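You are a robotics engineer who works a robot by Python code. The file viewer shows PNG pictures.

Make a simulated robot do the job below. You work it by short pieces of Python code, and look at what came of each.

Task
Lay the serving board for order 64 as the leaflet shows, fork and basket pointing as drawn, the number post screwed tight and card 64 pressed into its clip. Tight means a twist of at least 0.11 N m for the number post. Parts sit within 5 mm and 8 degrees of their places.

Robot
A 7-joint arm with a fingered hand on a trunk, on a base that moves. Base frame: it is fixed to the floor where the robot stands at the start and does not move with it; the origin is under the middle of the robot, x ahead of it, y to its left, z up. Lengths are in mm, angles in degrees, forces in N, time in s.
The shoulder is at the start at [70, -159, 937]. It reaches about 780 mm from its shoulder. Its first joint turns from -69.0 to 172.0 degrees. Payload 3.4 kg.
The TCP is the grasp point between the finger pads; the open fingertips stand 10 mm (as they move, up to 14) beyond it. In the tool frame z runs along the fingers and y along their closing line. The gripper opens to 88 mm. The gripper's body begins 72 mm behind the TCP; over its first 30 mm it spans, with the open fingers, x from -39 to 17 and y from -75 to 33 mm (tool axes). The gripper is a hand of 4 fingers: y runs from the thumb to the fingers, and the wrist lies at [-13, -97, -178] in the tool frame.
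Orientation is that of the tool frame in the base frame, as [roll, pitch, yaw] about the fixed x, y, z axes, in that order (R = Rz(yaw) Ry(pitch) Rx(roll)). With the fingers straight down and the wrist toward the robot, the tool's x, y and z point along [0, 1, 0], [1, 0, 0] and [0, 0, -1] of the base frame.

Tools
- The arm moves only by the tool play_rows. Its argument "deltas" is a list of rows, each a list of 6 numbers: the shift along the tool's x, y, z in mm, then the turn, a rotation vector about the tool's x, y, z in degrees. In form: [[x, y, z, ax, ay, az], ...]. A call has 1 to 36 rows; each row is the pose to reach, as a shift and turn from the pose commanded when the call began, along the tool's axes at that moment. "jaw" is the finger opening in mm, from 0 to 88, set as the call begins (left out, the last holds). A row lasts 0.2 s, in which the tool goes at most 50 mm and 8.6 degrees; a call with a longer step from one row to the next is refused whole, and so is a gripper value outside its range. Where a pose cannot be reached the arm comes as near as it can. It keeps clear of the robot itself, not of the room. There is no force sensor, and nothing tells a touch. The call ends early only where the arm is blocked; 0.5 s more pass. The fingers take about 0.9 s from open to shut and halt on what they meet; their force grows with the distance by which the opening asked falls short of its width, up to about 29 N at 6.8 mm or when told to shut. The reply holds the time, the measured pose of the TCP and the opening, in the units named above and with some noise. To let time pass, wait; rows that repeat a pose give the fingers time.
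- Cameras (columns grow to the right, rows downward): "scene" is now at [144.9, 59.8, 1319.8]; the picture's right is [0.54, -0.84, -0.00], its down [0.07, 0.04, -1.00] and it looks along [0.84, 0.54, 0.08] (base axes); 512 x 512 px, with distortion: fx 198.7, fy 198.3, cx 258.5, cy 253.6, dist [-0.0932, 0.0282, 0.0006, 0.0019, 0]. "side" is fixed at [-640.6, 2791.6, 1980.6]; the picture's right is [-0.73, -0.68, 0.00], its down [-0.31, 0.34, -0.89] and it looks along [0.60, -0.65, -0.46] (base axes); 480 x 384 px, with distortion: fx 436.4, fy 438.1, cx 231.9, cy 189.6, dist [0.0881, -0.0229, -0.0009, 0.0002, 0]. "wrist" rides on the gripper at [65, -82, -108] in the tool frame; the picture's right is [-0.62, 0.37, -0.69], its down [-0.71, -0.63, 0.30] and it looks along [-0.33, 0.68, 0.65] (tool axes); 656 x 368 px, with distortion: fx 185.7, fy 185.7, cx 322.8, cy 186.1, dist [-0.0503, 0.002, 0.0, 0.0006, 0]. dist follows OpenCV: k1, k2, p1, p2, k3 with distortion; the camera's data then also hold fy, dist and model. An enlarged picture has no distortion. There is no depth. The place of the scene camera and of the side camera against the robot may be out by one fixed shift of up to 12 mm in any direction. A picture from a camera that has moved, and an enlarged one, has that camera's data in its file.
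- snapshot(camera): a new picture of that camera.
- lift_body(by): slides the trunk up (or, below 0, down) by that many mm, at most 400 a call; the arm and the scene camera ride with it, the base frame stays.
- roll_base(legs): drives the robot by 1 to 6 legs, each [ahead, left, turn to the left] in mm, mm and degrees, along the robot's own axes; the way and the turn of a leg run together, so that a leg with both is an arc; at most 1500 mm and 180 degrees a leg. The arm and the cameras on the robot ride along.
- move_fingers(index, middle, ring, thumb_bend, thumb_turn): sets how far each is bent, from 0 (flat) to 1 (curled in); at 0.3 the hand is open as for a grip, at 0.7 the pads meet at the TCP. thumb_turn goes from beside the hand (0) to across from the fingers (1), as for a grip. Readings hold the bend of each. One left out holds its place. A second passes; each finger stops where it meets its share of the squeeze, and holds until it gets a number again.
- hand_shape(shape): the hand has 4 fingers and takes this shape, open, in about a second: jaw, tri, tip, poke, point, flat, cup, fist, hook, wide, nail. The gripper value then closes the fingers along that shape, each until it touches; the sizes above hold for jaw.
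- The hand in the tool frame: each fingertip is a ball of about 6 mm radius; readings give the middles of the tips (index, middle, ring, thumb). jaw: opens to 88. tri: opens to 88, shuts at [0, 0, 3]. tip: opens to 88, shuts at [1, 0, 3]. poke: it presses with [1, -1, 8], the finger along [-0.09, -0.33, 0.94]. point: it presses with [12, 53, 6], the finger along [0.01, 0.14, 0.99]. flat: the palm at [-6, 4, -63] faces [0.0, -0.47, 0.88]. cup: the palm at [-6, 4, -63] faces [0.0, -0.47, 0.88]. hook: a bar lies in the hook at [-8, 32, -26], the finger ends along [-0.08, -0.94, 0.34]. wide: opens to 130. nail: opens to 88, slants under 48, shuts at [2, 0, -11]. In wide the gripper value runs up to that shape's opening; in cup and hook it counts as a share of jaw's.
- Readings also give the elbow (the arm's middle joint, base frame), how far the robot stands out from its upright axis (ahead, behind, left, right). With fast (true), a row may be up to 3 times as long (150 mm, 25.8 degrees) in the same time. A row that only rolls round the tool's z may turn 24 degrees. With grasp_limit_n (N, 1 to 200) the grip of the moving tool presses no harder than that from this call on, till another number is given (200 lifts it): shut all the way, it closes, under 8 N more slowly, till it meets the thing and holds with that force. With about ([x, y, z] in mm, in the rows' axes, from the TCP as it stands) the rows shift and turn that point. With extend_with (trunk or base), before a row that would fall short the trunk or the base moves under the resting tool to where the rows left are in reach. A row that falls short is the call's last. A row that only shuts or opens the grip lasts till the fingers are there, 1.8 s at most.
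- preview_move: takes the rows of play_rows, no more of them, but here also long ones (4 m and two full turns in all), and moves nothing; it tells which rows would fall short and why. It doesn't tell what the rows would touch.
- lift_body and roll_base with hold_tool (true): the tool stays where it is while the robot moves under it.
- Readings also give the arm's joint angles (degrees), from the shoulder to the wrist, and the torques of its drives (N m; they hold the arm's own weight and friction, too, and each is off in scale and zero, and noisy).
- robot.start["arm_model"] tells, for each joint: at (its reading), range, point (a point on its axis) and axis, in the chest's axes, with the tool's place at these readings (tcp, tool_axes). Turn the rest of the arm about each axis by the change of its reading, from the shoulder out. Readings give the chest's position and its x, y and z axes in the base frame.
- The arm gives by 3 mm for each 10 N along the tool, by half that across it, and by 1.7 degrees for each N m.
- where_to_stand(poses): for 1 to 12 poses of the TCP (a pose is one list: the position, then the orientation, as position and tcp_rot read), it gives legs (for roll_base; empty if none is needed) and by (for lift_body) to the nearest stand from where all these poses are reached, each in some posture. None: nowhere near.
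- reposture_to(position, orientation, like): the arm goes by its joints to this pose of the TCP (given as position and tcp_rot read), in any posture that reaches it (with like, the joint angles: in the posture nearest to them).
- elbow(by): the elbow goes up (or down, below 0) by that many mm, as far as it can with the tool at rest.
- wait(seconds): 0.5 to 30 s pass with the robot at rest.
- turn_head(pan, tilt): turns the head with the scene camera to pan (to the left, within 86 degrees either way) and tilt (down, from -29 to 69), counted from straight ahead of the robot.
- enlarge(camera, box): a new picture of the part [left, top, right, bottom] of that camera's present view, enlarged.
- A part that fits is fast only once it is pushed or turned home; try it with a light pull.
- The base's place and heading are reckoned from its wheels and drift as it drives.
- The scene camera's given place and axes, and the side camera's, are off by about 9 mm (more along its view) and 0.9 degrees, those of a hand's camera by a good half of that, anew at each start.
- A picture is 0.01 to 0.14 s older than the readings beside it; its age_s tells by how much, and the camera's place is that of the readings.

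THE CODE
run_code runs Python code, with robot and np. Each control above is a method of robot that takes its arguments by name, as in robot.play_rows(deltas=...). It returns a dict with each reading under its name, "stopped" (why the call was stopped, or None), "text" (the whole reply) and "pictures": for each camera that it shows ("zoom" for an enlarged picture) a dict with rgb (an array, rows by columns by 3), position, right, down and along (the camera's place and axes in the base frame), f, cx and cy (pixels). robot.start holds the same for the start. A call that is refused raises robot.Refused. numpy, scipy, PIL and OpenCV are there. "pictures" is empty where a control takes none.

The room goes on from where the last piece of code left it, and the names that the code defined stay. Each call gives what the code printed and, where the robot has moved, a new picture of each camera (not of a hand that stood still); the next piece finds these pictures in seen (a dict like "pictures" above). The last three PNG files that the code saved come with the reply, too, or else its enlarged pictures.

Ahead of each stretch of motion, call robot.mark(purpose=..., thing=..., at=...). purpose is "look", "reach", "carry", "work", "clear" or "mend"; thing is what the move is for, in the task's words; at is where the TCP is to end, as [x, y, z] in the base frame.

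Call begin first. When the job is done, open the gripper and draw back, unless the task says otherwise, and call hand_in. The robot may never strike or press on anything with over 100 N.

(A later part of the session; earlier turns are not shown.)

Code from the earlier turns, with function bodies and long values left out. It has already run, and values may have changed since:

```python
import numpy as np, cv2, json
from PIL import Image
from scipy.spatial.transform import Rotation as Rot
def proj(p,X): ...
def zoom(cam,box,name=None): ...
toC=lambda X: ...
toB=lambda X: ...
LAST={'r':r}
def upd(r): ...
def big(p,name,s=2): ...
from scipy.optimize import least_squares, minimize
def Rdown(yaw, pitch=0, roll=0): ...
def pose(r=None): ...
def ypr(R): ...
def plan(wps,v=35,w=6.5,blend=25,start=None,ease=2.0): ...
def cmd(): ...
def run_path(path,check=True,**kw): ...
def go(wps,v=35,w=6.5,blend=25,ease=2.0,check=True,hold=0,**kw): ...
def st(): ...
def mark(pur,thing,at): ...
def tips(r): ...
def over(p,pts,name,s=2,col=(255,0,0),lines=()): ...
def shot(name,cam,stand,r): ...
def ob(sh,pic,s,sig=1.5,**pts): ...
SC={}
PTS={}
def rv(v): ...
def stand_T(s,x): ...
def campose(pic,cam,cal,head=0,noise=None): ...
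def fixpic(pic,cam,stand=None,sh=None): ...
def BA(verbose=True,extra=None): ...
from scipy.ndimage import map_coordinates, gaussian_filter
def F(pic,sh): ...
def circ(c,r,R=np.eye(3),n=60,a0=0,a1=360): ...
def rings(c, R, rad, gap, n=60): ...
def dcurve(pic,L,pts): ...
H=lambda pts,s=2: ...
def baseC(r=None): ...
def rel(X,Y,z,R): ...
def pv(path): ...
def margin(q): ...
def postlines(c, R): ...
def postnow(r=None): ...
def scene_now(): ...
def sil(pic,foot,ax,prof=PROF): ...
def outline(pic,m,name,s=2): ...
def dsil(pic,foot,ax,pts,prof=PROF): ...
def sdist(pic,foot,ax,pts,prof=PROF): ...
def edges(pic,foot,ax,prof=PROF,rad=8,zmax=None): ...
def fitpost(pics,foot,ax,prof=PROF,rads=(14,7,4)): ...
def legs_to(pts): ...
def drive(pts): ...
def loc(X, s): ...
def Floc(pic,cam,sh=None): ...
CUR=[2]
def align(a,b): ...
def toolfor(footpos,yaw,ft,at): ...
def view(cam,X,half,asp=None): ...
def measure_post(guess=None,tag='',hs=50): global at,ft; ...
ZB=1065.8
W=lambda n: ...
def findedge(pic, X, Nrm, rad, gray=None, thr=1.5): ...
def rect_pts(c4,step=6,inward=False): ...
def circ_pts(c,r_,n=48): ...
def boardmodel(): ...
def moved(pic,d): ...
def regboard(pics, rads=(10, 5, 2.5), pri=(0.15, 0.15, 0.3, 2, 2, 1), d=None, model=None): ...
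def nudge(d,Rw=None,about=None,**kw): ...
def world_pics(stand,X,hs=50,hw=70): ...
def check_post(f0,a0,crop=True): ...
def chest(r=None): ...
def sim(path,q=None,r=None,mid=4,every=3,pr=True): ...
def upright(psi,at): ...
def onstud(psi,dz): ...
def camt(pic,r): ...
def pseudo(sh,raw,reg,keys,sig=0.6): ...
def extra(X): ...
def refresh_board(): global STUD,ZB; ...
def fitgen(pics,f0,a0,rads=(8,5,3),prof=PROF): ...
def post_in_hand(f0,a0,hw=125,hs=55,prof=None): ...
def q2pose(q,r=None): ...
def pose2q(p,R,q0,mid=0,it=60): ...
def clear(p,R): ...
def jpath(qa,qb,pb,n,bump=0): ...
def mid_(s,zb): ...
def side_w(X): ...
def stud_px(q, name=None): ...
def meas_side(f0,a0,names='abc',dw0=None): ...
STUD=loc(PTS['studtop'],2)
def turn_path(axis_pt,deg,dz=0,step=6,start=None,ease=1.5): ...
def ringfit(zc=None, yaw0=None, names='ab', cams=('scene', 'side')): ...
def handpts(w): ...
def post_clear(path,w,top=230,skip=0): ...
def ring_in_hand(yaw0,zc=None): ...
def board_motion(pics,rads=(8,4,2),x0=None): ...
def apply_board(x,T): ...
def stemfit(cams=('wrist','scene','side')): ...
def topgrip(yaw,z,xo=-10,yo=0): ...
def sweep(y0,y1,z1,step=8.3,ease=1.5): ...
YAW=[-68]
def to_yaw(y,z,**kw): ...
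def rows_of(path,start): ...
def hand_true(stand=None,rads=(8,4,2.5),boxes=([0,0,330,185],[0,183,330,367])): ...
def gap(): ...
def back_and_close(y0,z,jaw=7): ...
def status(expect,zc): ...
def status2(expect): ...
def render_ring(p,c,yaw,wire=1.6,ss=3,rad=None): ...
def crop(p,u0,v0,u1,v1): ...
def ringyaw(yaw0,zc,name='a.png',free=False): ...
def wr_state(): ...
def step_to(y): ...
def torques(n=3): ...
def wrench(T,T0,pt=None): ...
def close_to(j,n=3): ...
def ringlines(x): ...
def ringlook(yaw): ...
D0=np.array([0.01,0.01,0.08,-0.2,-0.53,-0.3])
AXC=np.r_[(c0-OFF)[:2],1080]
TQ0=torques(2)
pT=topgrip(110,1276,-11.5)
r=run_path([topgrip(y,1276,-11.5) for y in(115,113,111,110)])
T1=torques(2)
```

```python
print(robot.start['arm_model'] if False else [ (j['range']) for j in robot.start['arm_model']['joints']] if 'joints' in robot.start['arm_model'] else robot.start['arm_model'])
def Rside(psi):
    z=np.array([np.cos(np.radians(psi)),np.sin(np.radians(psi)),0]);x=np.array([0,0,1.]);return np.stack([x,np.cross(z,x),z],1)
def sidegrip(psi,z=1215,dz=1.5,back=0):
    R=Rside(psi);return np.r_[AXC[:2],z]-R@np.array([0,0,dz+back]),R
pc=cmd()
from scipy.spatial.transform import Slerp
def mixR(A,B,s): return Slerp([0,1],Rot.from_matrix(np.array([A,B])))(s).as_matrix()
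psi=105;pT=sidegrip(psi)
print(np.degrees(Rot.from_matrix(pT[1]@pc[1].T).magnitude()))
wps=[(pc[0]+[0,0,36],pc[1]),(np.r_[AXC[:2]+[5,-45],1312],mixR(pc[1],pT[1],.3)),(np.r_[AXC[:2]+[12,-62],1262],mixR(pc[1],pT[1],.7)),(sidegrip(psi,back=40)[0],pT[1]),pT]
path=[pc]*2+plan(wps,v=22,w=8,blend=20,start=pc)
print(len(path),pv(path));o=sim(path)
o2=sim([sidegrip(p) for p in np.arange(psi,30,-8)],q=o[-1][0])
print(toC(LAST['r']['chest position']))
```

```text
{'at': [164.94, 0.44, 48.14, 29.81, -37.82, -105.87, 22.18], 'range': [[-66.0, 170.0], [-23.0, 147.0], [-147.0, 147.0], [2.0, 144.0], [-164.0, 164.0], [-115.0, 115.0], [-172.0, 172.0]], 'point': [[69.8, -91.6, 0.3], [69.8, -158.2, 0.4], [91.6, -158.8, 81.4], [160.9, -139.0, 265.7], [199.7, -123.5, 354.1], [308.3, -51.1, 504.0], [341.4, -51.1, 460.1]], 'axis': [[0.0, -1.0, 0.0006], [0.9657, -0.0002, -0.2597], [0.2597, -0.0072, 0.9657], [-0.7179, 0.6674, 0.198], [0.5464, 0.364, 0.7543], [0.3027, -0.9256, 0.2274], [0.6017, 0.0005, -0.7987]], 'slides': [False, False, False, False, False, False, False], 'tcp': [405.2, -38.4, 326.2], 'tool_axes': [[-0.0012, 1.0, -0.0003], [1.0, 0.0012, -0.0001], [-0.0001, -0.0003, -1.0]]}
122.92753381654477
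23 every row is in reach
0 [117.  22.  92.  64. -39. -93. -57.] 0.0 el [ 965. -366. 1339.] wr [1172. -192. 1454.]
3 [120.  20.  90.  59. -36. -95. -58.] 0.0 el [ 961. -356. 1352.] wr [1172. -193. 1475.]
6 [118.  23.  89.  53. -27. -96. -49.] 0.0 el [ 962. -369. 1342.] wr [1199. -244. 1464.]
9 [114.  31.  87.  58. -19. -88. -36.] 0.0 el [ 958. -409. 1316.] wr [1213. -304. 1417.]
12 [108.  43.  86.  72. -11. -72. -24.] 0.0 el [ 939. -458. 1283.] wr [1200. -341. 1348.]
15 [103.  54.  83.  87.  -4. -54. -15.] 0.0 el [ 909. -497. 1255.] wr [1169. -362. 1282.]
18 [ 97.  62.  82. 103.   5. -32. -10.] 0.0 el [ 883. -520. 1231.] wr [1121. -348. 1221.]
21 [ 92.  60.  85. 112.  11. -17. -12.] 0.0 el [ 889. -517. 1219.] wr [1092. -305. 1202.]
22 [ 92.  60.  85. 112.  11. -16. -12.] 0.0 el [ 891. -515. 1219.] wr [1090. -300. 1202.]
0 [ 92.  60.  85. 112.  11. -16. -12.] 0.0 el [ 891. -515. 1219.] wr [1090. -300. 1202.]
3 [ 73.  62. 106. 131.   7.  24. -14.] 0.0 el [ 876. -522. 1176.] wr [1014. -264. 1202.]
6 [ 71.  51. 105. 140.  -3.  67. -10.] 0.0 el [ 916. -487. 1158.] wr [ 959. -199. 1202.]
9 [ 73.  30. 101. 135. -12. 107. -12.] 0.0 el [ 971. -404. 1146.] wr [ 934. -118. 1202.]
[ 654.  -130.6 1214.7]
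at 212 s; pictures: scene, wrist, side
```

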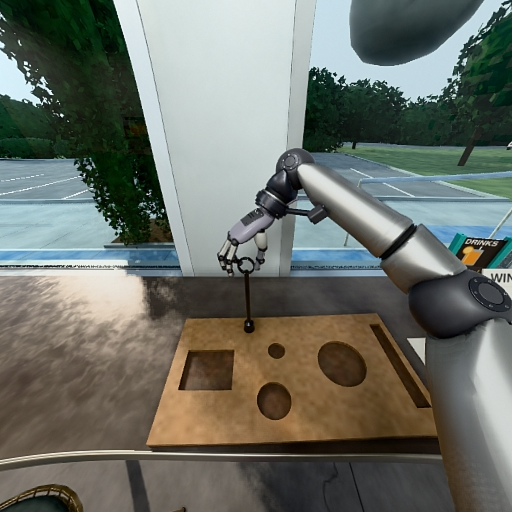

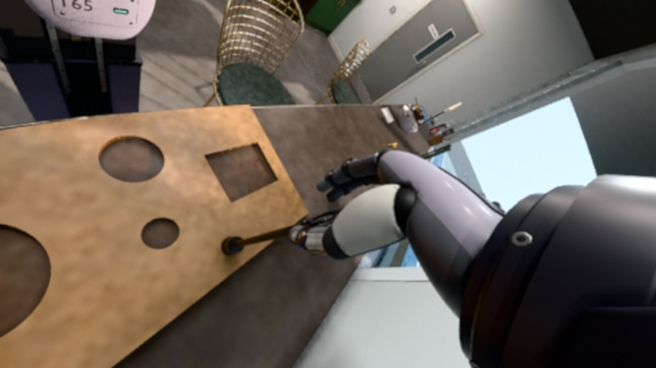

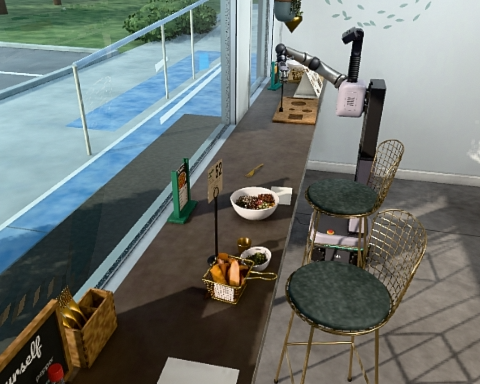

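```python
def leafpts(s):
    A,B,C_,D=[loc(PTS[k],s) for k in('leafBL','leafBR','leafTL','leafTR')]
    return np.array([(A*(1-u)+B*u)*(1-v)+(C_*(1-u)+D*u)*v for u in np.linspace(0,1,30) for v in np.linspace(0,1,25)])
def segd(P,a,b):
    t=np.clip((P-a)@(b-a)/((b-a)@(b-a)),0,1);return np.linalg.norm(P-a-np.outer(t,b-a),axis=1).min()
def arm_clear(o,r=None,s=None):
    r=r or LAST['r'];c,Rh=chest(r);P=leafpts(s or CUR[0]);sh=toC(c+Rh@np.array([69.8,-158.2,0]))
    return [round(min(segd(P,sh,el)-55,segd(P,el,wr)-48,segd(P,el,el+1e-3)-62)) for q,e,el,wr in o]
def fake(n,l,hd,z=None):
    r=dict(LAST['r']);b=toB([n,l,0]);r['robot x, y, heading']=[b[0],b[1],hd];cp=toB([n+4,l-.5,0]);r['chest position']=[cp[0],cp[1],z or LAST['r']['chest position'][2]];return r
for (n,l,hd) in[(650,-130,29.3),(600,-115,29.3),(560,-115,29.3),(520,-115,29.3),(600,-115,45)]:
    rr=fake(n,l,hd);sh=np.array([n-650,l+130,0])
    for zz in(1230,):
        pth=plan([(pc[0]+[0,0,36]+sh,pc[1]),(sidegrip(100,zz,back=40)[0],Rside(100)),sidegrip(100,zz)],v=22,w=8,start=(pc[0]+[0,0,35]+sh,pc[1]))+[sidegrip(p,zz) for p in np.arange(100,39,-7.5)]
        o=sim(pth,r=rr,pr=False);print(n,l,hd,zz,arm_clear(o,rr)[-14:],[round(a[2][2]) for a in o][-9::2],max(a[1] for a in o).round(1),o[-9][0].round(),o[-1][0].round())
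```

```text
650 -130 29.3 1230 [32, 34, 37, 39, 39, 39, 44, 48, 43, 34, 21, 11, 11, 26] [1221, 1208, 1203, 1202, 1202] 0.0 [ 92.  62.  88. 117.   7.  -8.  -6.] [ 86.  38.  94. 138.  -1.  98.  -3.]
600 -115 29.3 1230 [57, 59, 64, 68, 69, 69, 75, 80, 79, 74, 66, 58, 52, 55] [1224, 1212, 1203, 1202, 1201] 0.0 [ 93.  57.  86. 103.   7. -16.  -5.] [ 86.  41.  94. 130.  -1.  86.  -3.]
560 -115 29.3 1230 [72, 73, 80, 85, 87, 87, 92, 98, 101, 97, 91, 86, 82, 83] [1224, 1215, 1205, 1203, 1203] 0.0 [ 93.  50.  86.  92.   6. -21.  -4.] [ 87.  39.  94. 121.  -1.  79.  -3.]
520 -115 29.3 1230 [89, 90, 97, 104, 106, 107, 111, 117, 122, 122, 118, 115, 112, 113] [1223, 1218, 1208, 1206, 1206] 0.0 [ 92.  43.  87.  79.   5. -27.  -3.] [ 87.  37.  93. 112.  -0.  72.  -2.]
600 -115 45 1230 [55, 58, 63, 66, 67, 67, 74, 81, 84, 79, 70, 58, 49, 49] [1222, 1216, 1216, 1218, 1220] 0.0 [100.  82.  79. 113.   5. -15.  -4.] [ 92.  64.  88. 141.   1.  90.   1.]
at 212 s; pictures: none, as the robot has not moved
```

```python
psi=105;ZS=1232;pT=sidegrip(psi,ZS)
wps=[(pc[0]+[0,0,37],pc[1]),(np.r_[AXC[:2]+[0,-42],1312],mixR(pc[1],pT[1],.3)),(np.r_[AXC[:2]+[12,-52],1268],mixR(pc[1],pT[1],.72)),(sidegrip(psi,ZS,back=32)[0],pT[1]),pT]
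path=[pc]*2+plan(wps,v=22,w=8,blend=20,start=pc)
print(len(path),pv(path));o=sim(path,pr=False);print(arm_clear(o));print(post_clear(path,60))
o2=sim([sidegrip(p,ZS) for p in np.arange(psi,55,-5)],q=o[-1][0],pr=False);print(arm_clear(o2))
print(AXC,STUD)
```

```text
23 every row is in reach
[119, 120, 123, 133, 139, 131, 120, 108, 96, 83, 71, 61, 53, 48, 39, 33, 29, 28, 29, 30, 34, 36, 37]
[7, 7, 7, 11, 18, 15, 12, 11, 12, 12, 10, 9, 8, 9, 12, 16, 18, 20, 24, 29, 27, 22, 21]
[37, 40, 43, 45, 47, 44, 39, 32, 24, 15]
[1137.5 -101.8 1080. ] [1138.7  -99.8 1080. ]
at 212 s; pictures: scene, wrist, side
```

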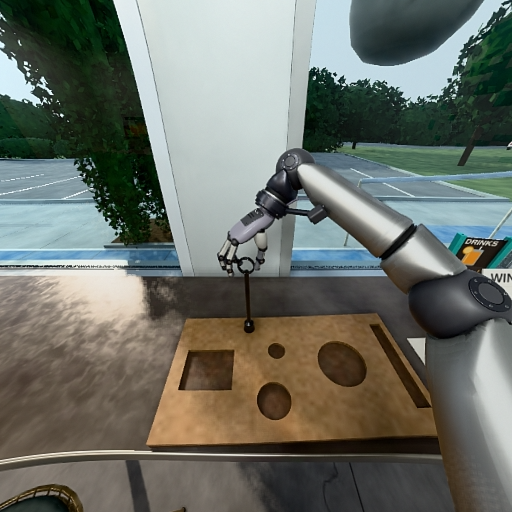

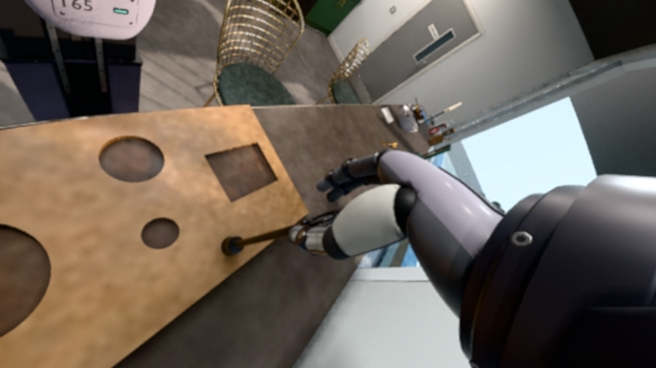

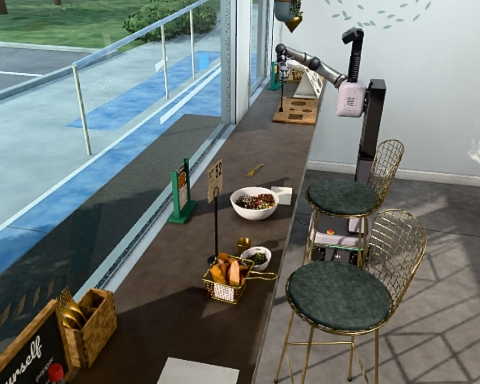

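```python
psi=102;pT=sidegrip(psi,ZS)
wps=[(pc[0]+[0,0,40],pc[1]),(np.r_[AXC[:2]+[0,-46],1318],mixR(pc[1],pT[1],.28)),(np.r_[AXC[:2]+[10,-58],1272],mixR(pc[1],pT[1],.72)),(sidegrip(psi,ZS,back=32)[0],pT[1]),pT]
path=[pc]*3+plan(wps,v=20,w=8,blend=20,start=pc)
o=sim(path,pr=False);print(arm_clear(o));print(post_clear(path,60))
mark('reach','number post',pT[0])
r=run_path(path,jaw=60);st();print(r['fingertips'],'sim elbow',o[-1][2])
s2=moved(fixpic(zoom('scene',[125,290,470,470]),'scene',2),D0)
X,N=boardmodel();over(s2,toB(X),'a.png')
big(robot.snapshot(camera='wrist')['pictures']['wrist'],'b.png')
big(view('side',[1050,-300,1230],50),'c.png')
```

```text
[119, 120, 120, 124, 133, 142, 137, 126, 114, 101, 89, 77, 66, 58, 51, 42, 35, 30, 29, 30, 32, 34, 37, 39, 39]
[7, 7, 7, 7, 10, 19, 19, 16, 15, 17, 19, 17, 15, 14, 15, 16, 19, 21, 21, 22, 26, 30, 26, 22, 21]
t 217.4 TCP [1139.4 -103.3 1230.7] ypr [12.   0.1 89.8] w 59.8 q [91.7, 60.1, 88.8, 114.3, 0.1, -10.6, 0.7] elbow [ 885.2 -515.  1217.1] base [ 649.7 -130. ] 29.3 trunk 2.0
[[4.7, 36.5, 3.9], [-8.6, 35.8, 3.2], [-23.1, 37.0, 0.6], [0.3, -36.5, 1.9]] sim elbow [ 886.4 -518.1 1226.9]
at 217 s; pictures: scene, wrist, side, a.png, b.png, c.png
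```

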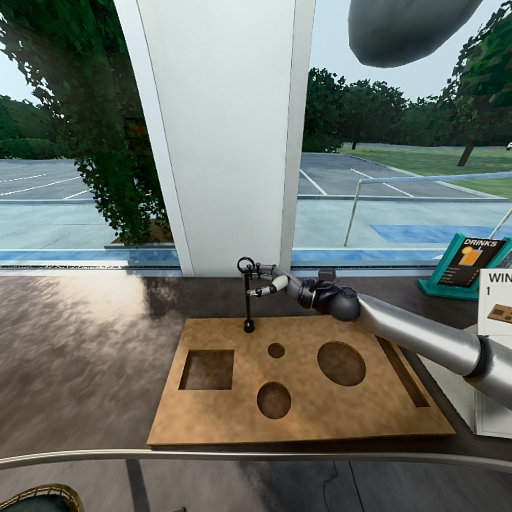

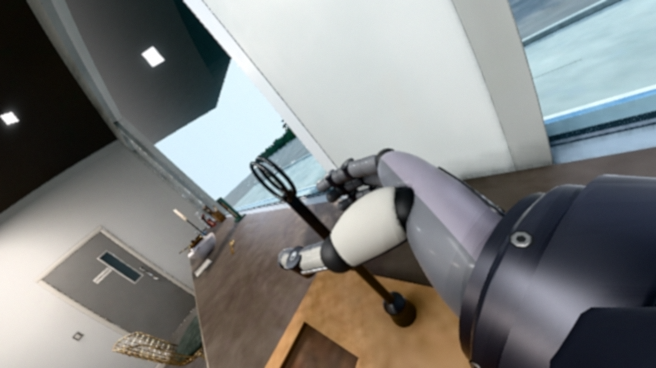

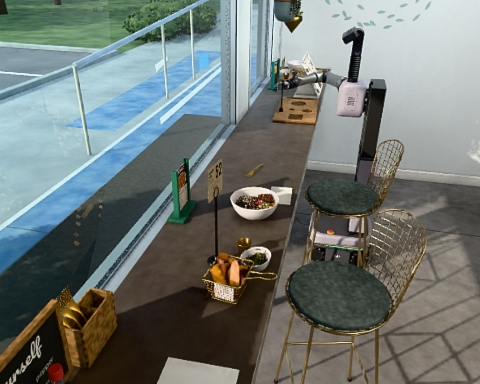

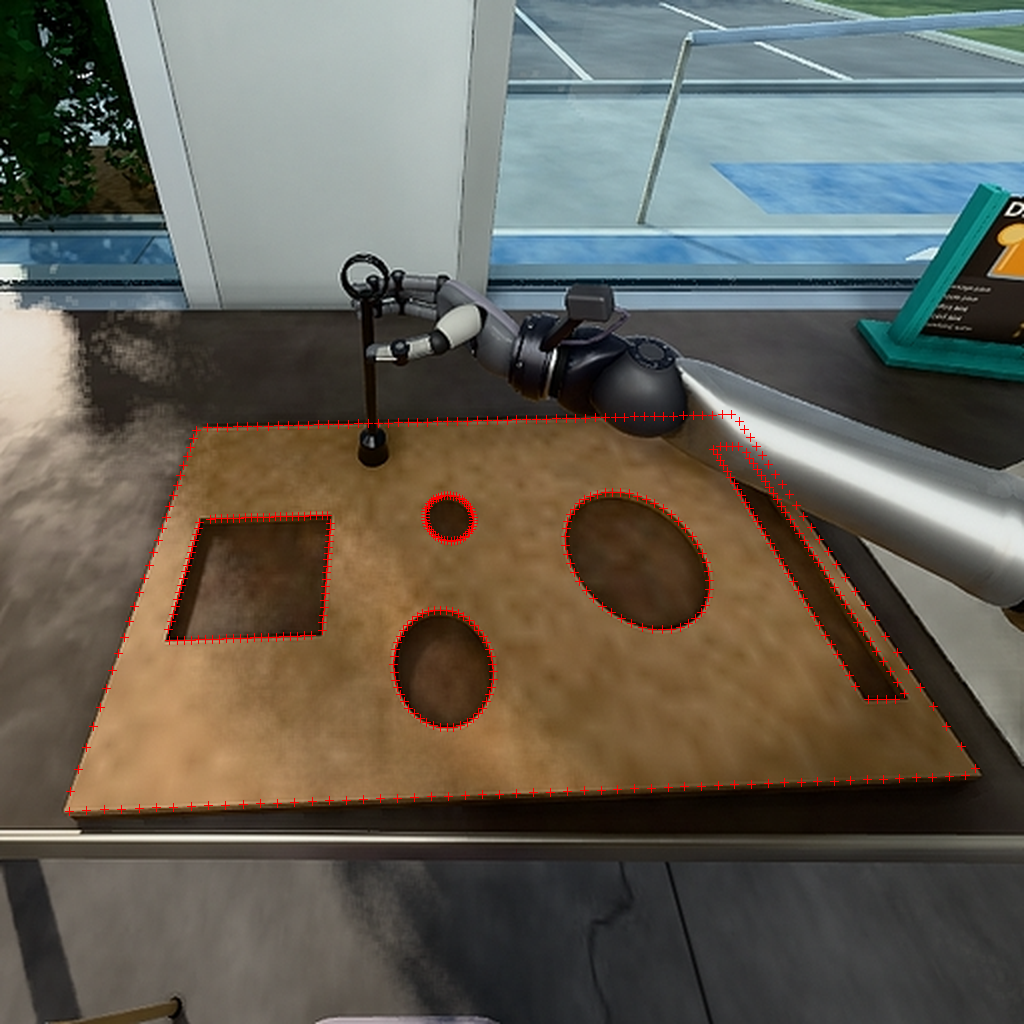

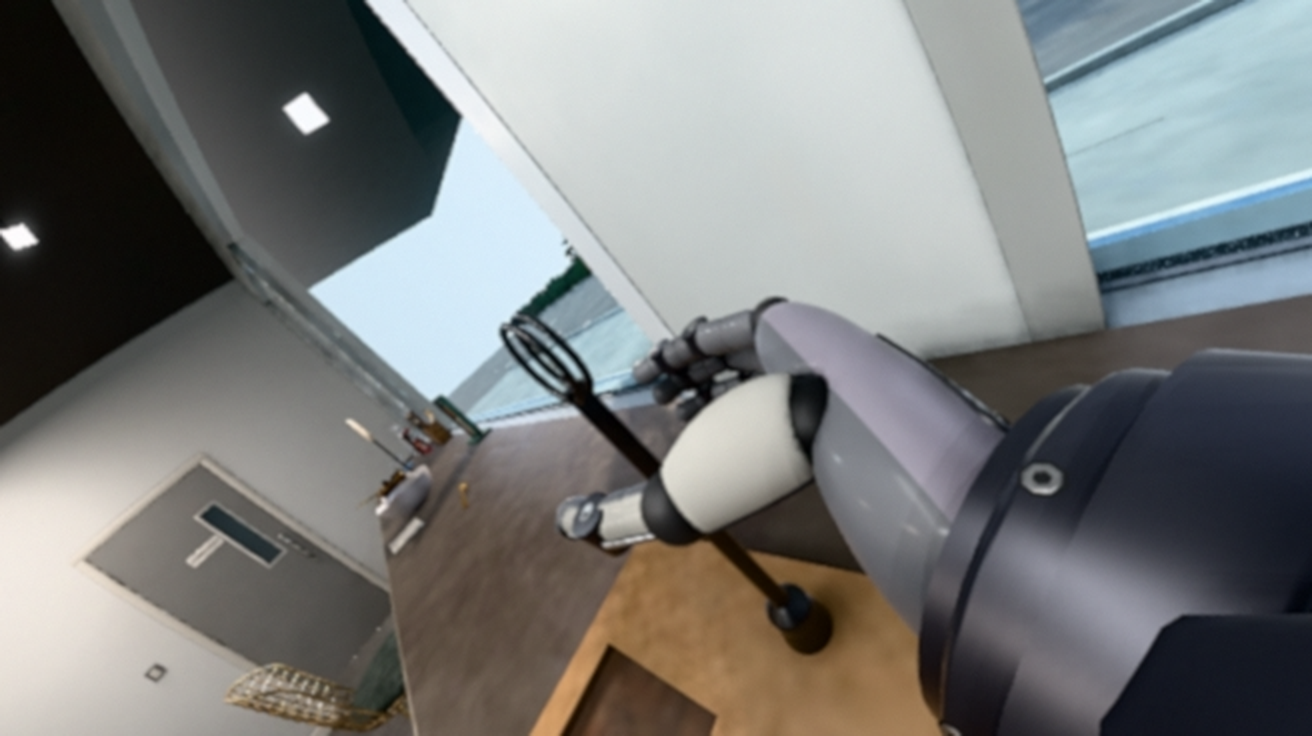

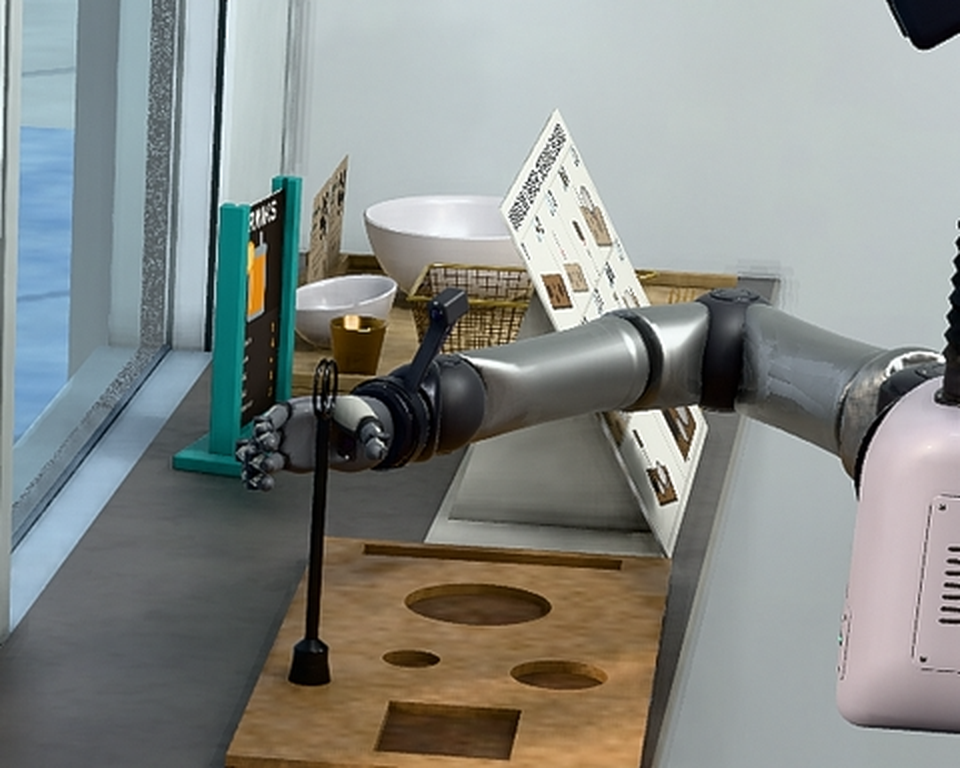

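```python
s2=moved(fixpic(zoom('scene',[125,290,470,470]),'scene',2),D0)
x,T=board_motion([s2],rads=(4,2));apply_board(x,T);c0=W('studtop').copy();c0[2]=ZB+204.3
def render_ring2(p,x,ss=3):
    # x: centre(3), yaw, a, b, halfgap, wire radius
    h_,w_=p['rgb'].shape[:2];m=np.zeros((h_*ss,w_*ss),np.uint8);R=rv([0,0,x[3]]);t=np.linspace(0,2*np.pi,220)
    for s in(-1,1):
        X=toB(x[:3]+np.outer(x[4]*np.cos(t),R[:,1])+np.outer(x[5]*np.sin(t),R[:,2])+s*x[6]*R[:,0]);uv=(proj(p,X)+.5)*ss-.5;z=(X-p['position'])@p['along']
        for (u,v),zz in zip(uv,z): cv2.circle(m,(int(u*16),int(v*16)),int(x[7]*p['f']/zz*ss*16),255,-1,cv2.LINE_8,4)
    m=cv2.resize(m,(w_,h_),interpolation=cv2.INTER_AREA)/255.
    return np.maximum(m,sil(p,x[:3]-[0,0,40],np.array([0,0,1.]),[(0,4.7),(25.7,4.7)]))
pw=fixpic(view('wrist',loc(toB(c0),2),55),'wrist',2)
pt,Rt=pose();ptw=toC(stand_T(2,SC[2])[0]@toB(pt)+stand_T(2,SC[2])[1]);print('pose world',ptw,'ring rel (odometry)',(c0-ptw)@Rt)
over(pw,[],'a.png',lines=[toB(l) for l in ringlines(np.r_[c0,-9,16.7,17.8,2.8,0])])
ps=moved(fixpic(view('scene',loc(toB(c0-[0,0,35]),2),43),'scene',2),D0)
tw=toB(ptw+np.array(LAST['r']['fingertips'])@Rt.T)
u,v=proj(ps,toB(c0-[0,0,35]))[0].round().astype(int);pc_=crop(ps,u-110,v-150,u+150,v+110)
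over(pc_,tw,'b.png',s=4,lines=[toB(l) for l in ringlines(np.r_[c0,-9,16.7,17.8,2.8,0])])
sw=side_w(loc(toB(c0-[0,0,35]),2));u,v=proj(sw,toB(c0-[0,0,35]))[0].round().astype(int)
over(crop(sw,u-80,v-70,u+80,v+70),tw,'c.png',s=6,lines=[toB(l) for l in ringlines(np.r_[c0,-9,16.7,17.8,2.8,0])])
```

```text
board moved [-0.06, -0.12, -0.02, 0.02] med 0.02 248
pose world [1140.6 -115.4 1230.7] ring rel (odometry) [42.6 -0.   3.3]
at 217 s; pictures: a.png, b.png, c.png
```

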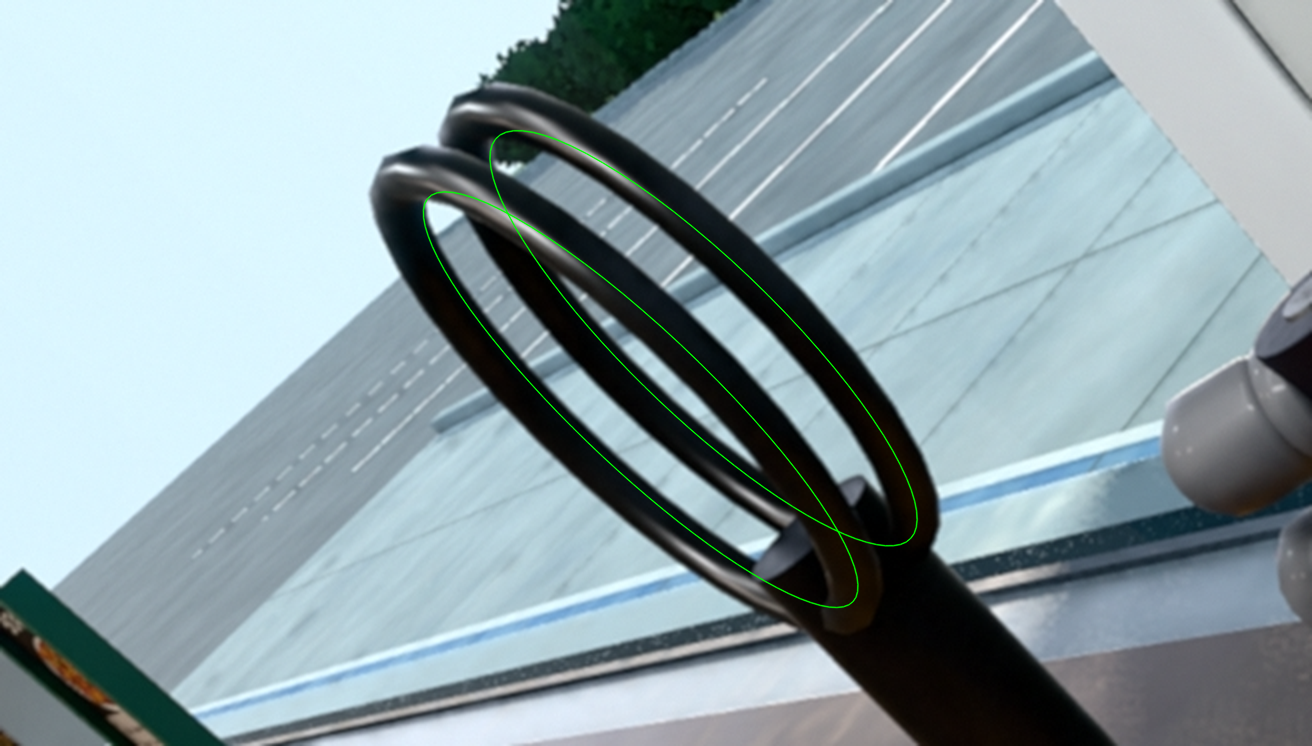

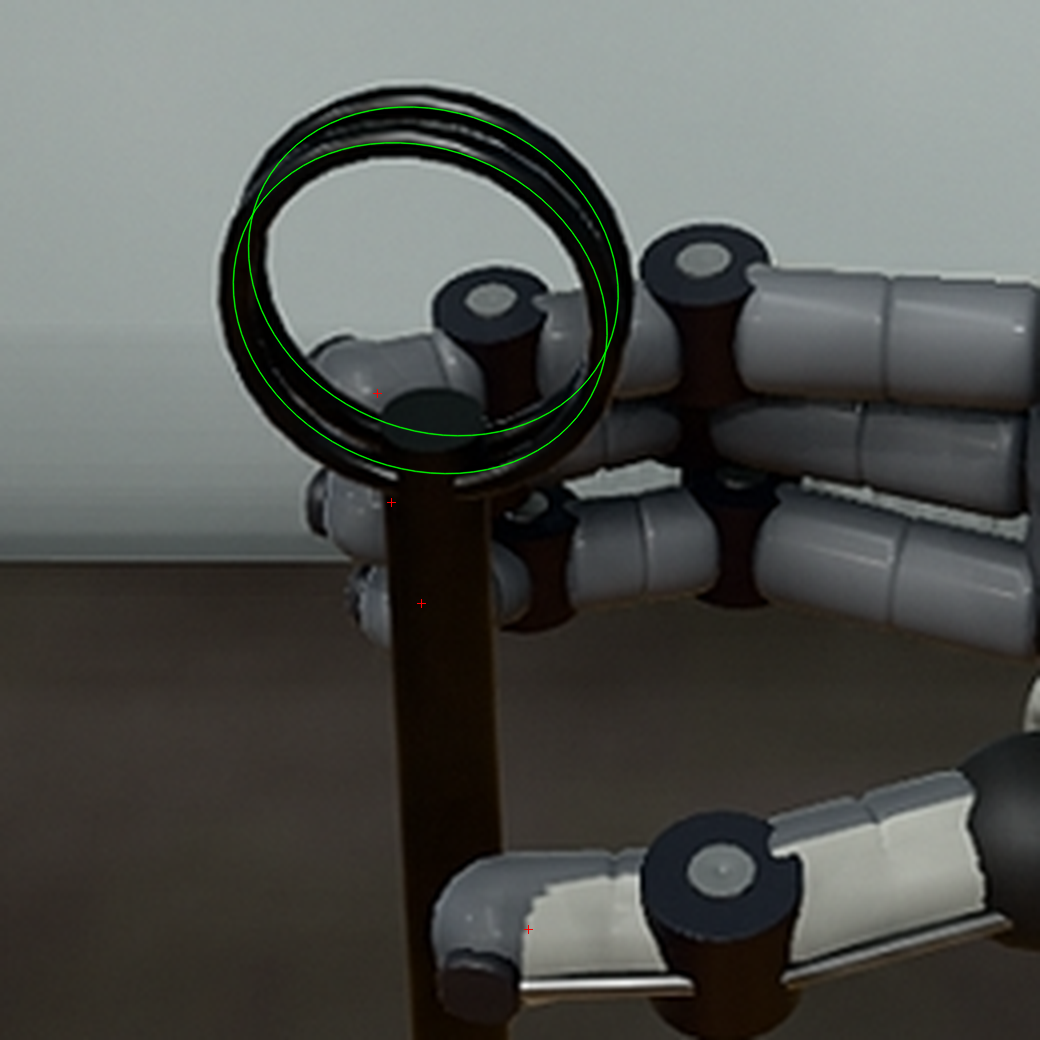

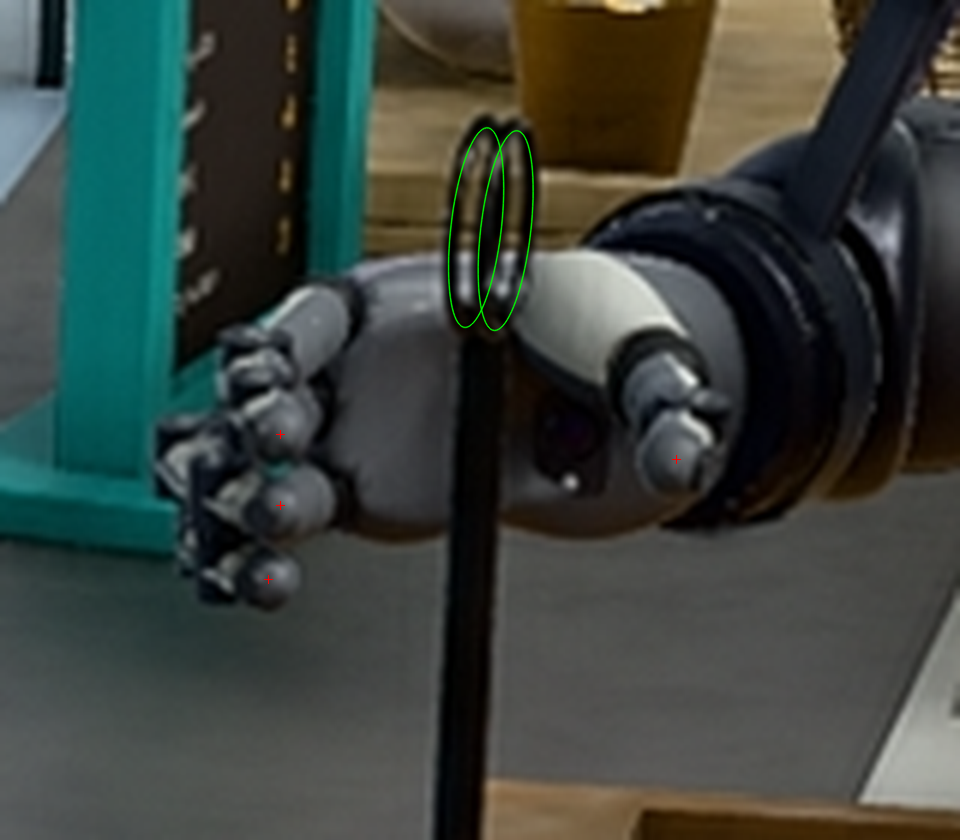

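```python
def ringsil(pw,x0,free=False,name='a.png'):
    g=pw['rgb'].astype(float).mean(2);m0=render_ring2(pw,x0);near=gaussian_filter(m0,9)>.02
    dark=np.clip((105-g)/45,0,1);idx=[0,1,2,3]+([4,5,6,7] if free else [])
    # ignore places where the background itself is dark
    wg=near*1.
    u,v=proj(pw,toB(x0[:3]-[0,0,22]))[0];uu,vv=np.meshgrid(np.arange(g.shape[1]),np.arange(g.shape[0]));uc,vc=proj(pw,toB(x0[:3]))[0]
    wg*=((uu-u)*(u-uc)+(vv-v)*(v-vc))<0
    def full(y): x=x0.copy();x[idx]+=y;return x
    x=x0
    for sg in(5,2,1):
        f=lambda y:(gaussian_filter(render_ring2(pw,full(y-1),2)-dark,sg)*wg)[near][::3]
        res=least_squares(f,x[idx]-x0[idx]+1,diff_step=.15,max_nfev=12,x_scale=[1,1,1,3,.5,.5,.2,.1][:len(idx)]);x=full(res.x-1)
    print('ring',x.round(2).tolist(),'rms',np.sqrt((res.fun**2).mean()).round(3));outline(pw,render_ring2(pw,x),name,2);return x
XR=ringsil(pw,np.r_[c0+[0,0,1],-9,16.7,17.8,2.8,1.5],free=True,name='c.png')
print('ring in tool',(XR[:3]-ptw)@Rt)
TQ0=torques(2)
AXC[:2]+=Rside(102)[:2,2]*1.0
p=sidegrip(102,ZS);mark('work','number post',p[0])
r=run_path([p],jaw=0);print(r['fingertips'],r['width']);st()
T1=torques(2);wrench(T1,TQ0,[0,0,1.5])
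def ringnow(yaw):
    pt,Rt=pose();ptw=toC(stand_T(2,SC[2])[0]@toB(pt)+stand_T(2,SC[2])[1])
    pw=fixpic(view('wrist',loc(toB(c0),2),55),'wrist',2);x=ringsil(pw,np.r_[XR[:3],yaw,XR[4:]]);print('ring in tool',(x[:3]-ptw)@Rt)
    s2=moved(fixpic(zoom('scene',[125,290,470,470]),'scene',2),D0);board_motion([s2],rads=(6,4,2))
    big(view('scene',loc(toB(c0-[0,0,35]),2),43),'b.png');return x
x1=ringnow(XR[3])
```

```text
ring [1141.43, -107.78, 1273.28, -6.33, 16.2, 19.24, 2.96, 1.5] rms 0.216
ring in tool [42.6  2.4  7.1]
torques [8.947, -0.523, 9.557, -0.46, 0.13, 0.04, 0.037] q7 [0.06, 0.03, 0.02]
[[5.5, 4.5, 2.5], [-8.2, 5.7, 3.0], [-24.3, 6.1, 0.0], [0.9, -8.2, 2.4]] 0.9
t 221.4 TCP [1139.2 -100.5 1230.9] ypr [12.  -0.1 89.8] w 0.9 q [91.4, 59.8, 89.1, 114.4, 0.0, -10.2, 0.4] elbow [ 888.6 -513.6 1216.8] base [ 649.8 -129.9] 29.3 trunk 2.0
torques [8.967, 1.063, 9.82, -0.36, 0.243, -0.313, 0.127] q7 [0.11, 0.14, 0.13]
force [ 0.5 -4.3 -4.4] torque [0.0, 0.002, 0.107] sd [0.48, 0.81, 0.93, 0.06, 0.06, 0.05]
ring [1143.02, -105.99, 1272.49, -6.0, 16.2, 19.24, 2.96, 1.5] rms 0.23
ring in tool [41.8  3.9  5.8]
board moved [-0.01, 0.1, 0.01, 0.02] med 0.01 247
at 222 s; pictures: scene, wrist, side, c.png, a.png, b.png
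```

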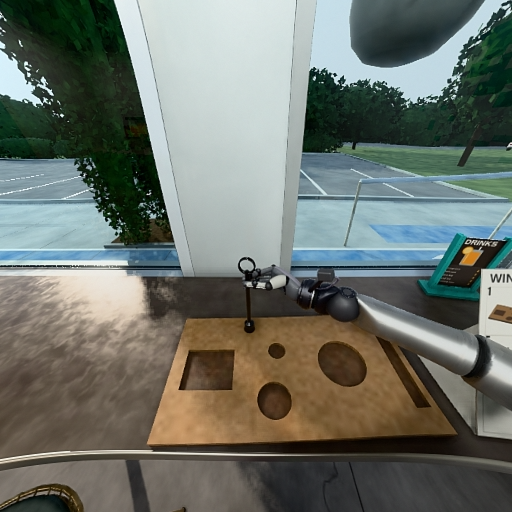

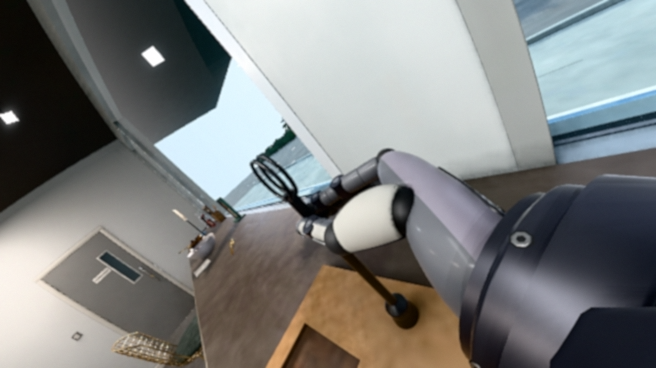

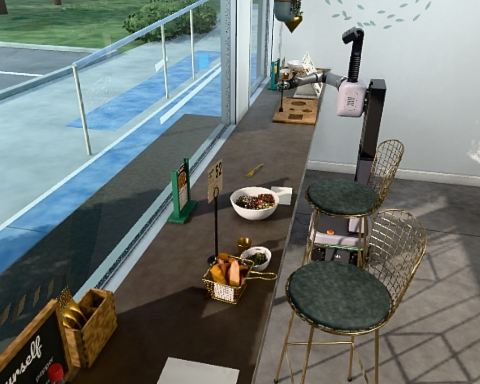

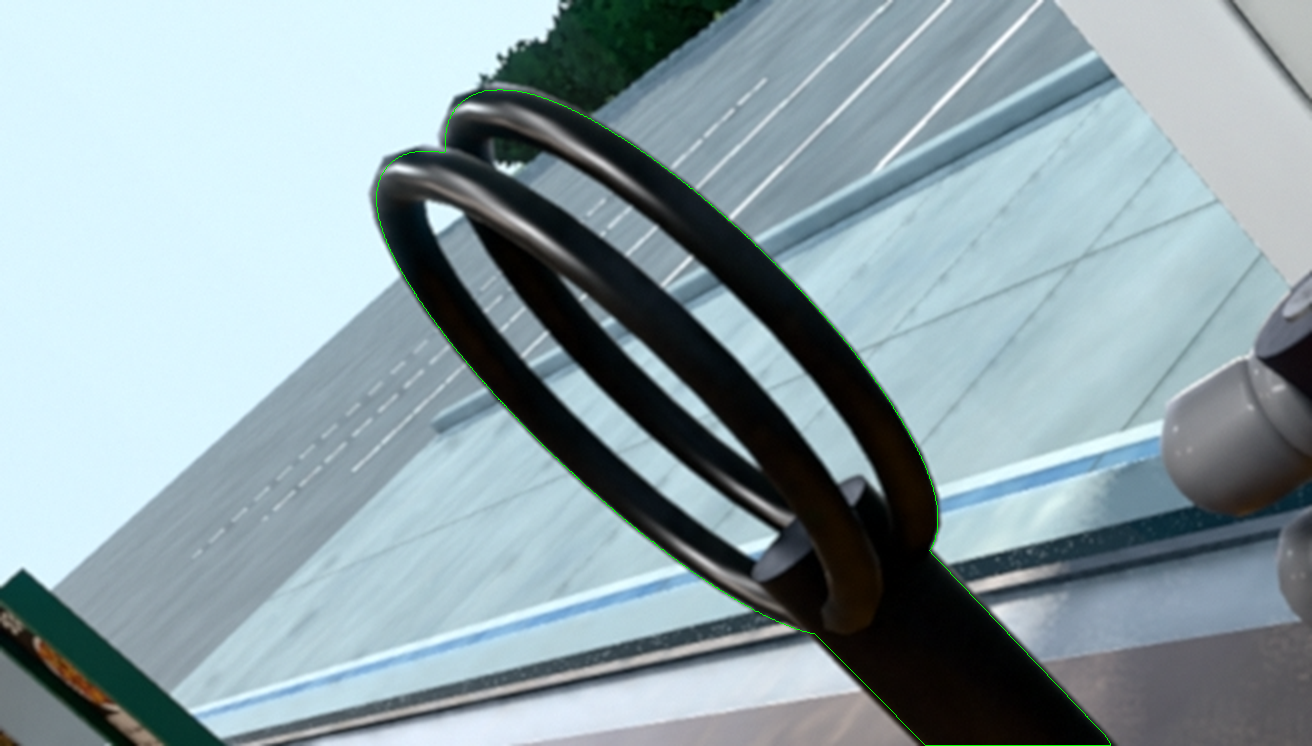

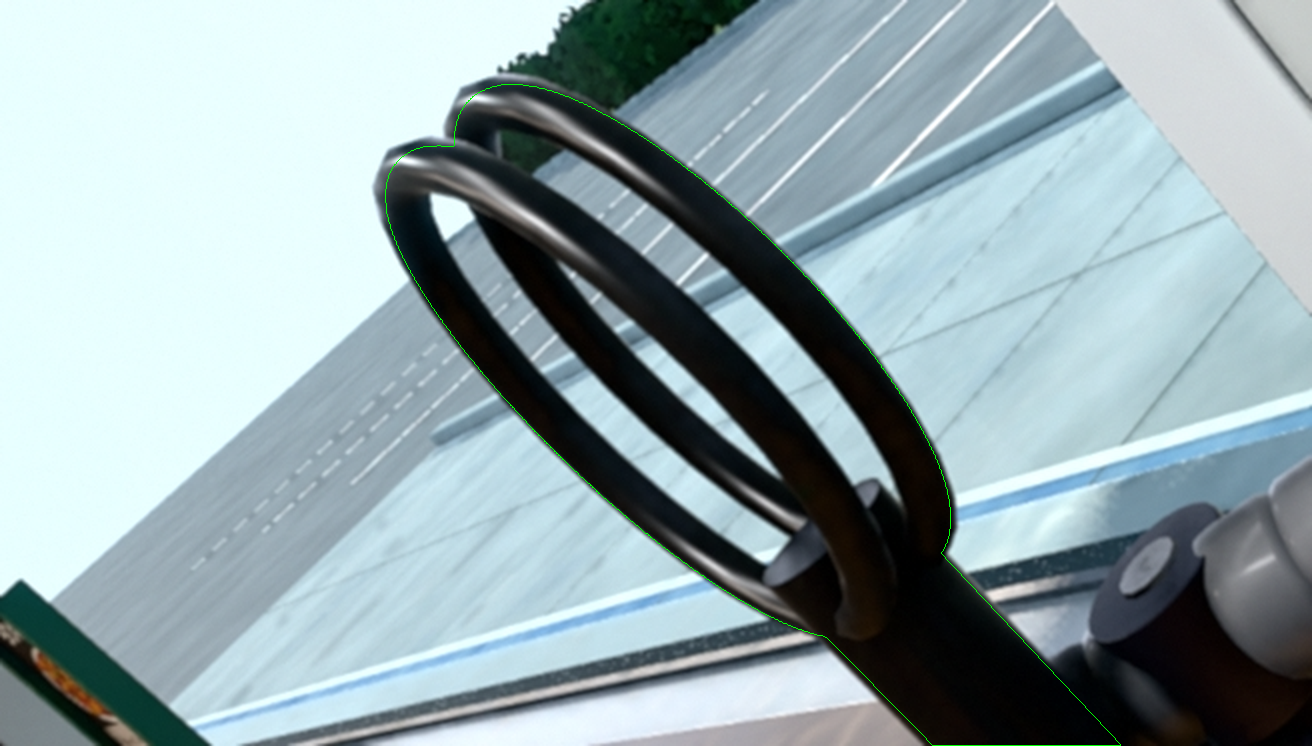

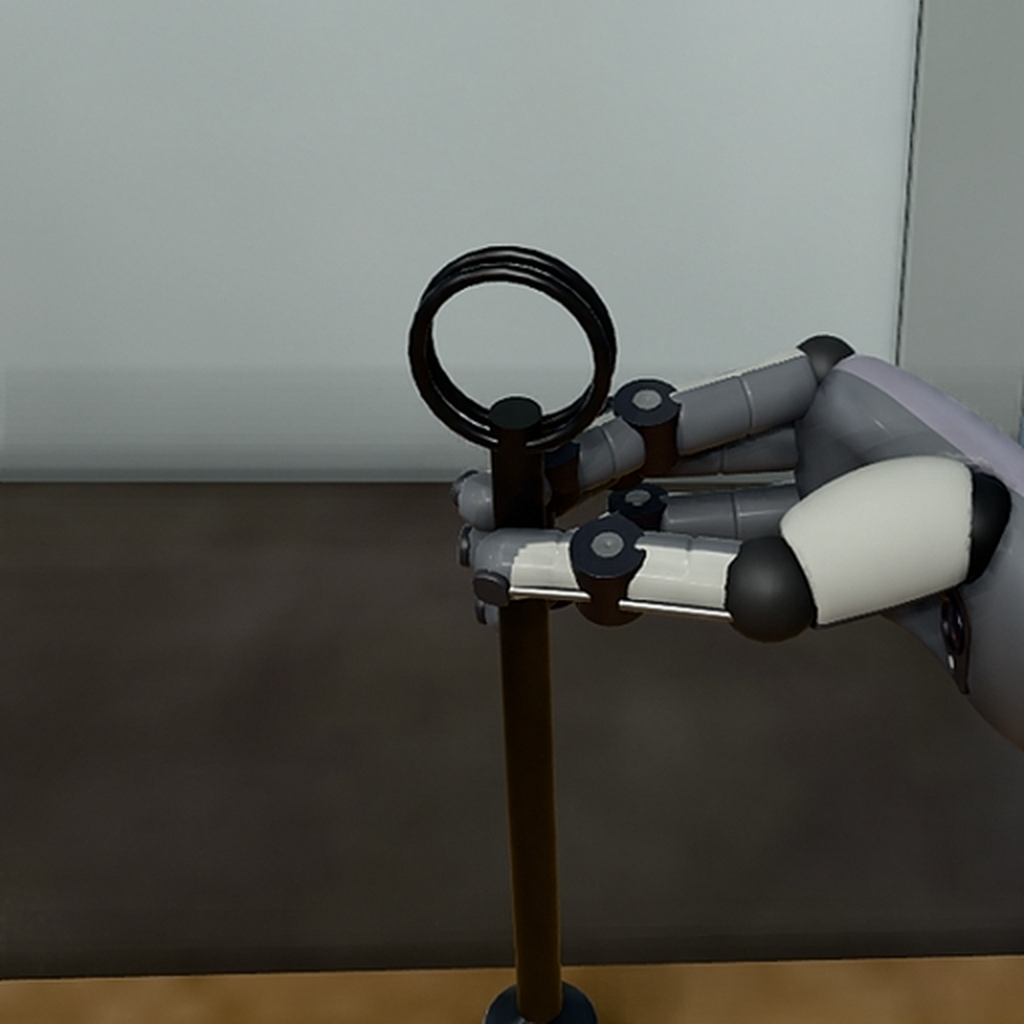

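```python
Rs_=Rside(102);AXC[:2]+=-2.7*Rs_[:2,2]-1.0*Rs_[:2,1]
p0=cmd();p=sidegrip(102,ZS);mark('work','number post',p[0])
r=run_path([p0,p],jaw=18);TQ0=np.array(r['joint torques']);print(r['fingertips']);st()
TQ0=torques(1)
r=run_path([p],jaw=0);print(r['fingertips'],r['width']);st()
T1=torques(2);wrench(T1,TQ0,[0,0,1.5])
x1=ringnow(XR[3])
```

```text
[[4.6, 14.1, 2.3], [-8.7, 14.4, 3.7], [-22.5, 14.3, 1.4], [0.0, -15.4, 2.8]]
t 224.1 TCP [1137.9 -102.  1230.5] ypr [12.   0.1 89.8] w 16.8 q [91.6, 60.3, 88.9, 114.5, 0.1, -10.7, 0.6] elbow [ 886.2 -515.1 1222.1] base [ 649.7 -130. ] 29.3 trunk 2.0
torques [8.81, -0.02, 9.46, -0.48, 0.11, -0.015, 0.025] q7 [0.02, 0.03]
[[4.2, 8.8, 3.7], [-8.0, 9.1, 3.3], [-23.5, 7.6, 0.8], [0.5, -7.4, 2.3]] 3.5
t 226.0 TCP [1137.8 -102.4 1230.9] ypr [12.1 -0.1 89.8] w 3.5 q [91.5, 60.4, 89.0, 114.6, 0.1, -10.7, 0.5] elbow [ 886.2 -515.1 1222.1] base [ 649.7 -130. ] 29.3 trunk 2.0
torques [8.96, -0.4, 9.917, -0.417, 0.237, 0.037, 0.113] q7 [0.08, 0.13, 0.13]
force [1.  0.8 1.1] torque [-0.002, 0.004, 0.071] sd [0.48, 0.8, 0.92, 0.06, 0.06, 0.05]
ring [1142.96, -106.13, 1272.71, -5.85, 16.2, 19.24, 2.96, 1.5] rms 0.23
ring in tool [41.9  5.7  7.2]
board moved [0.04, 0.01, 0.02, 0.01] med 0.01 248
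at 227 s; pictures: scene, wrist, side, a.png, b.png
```

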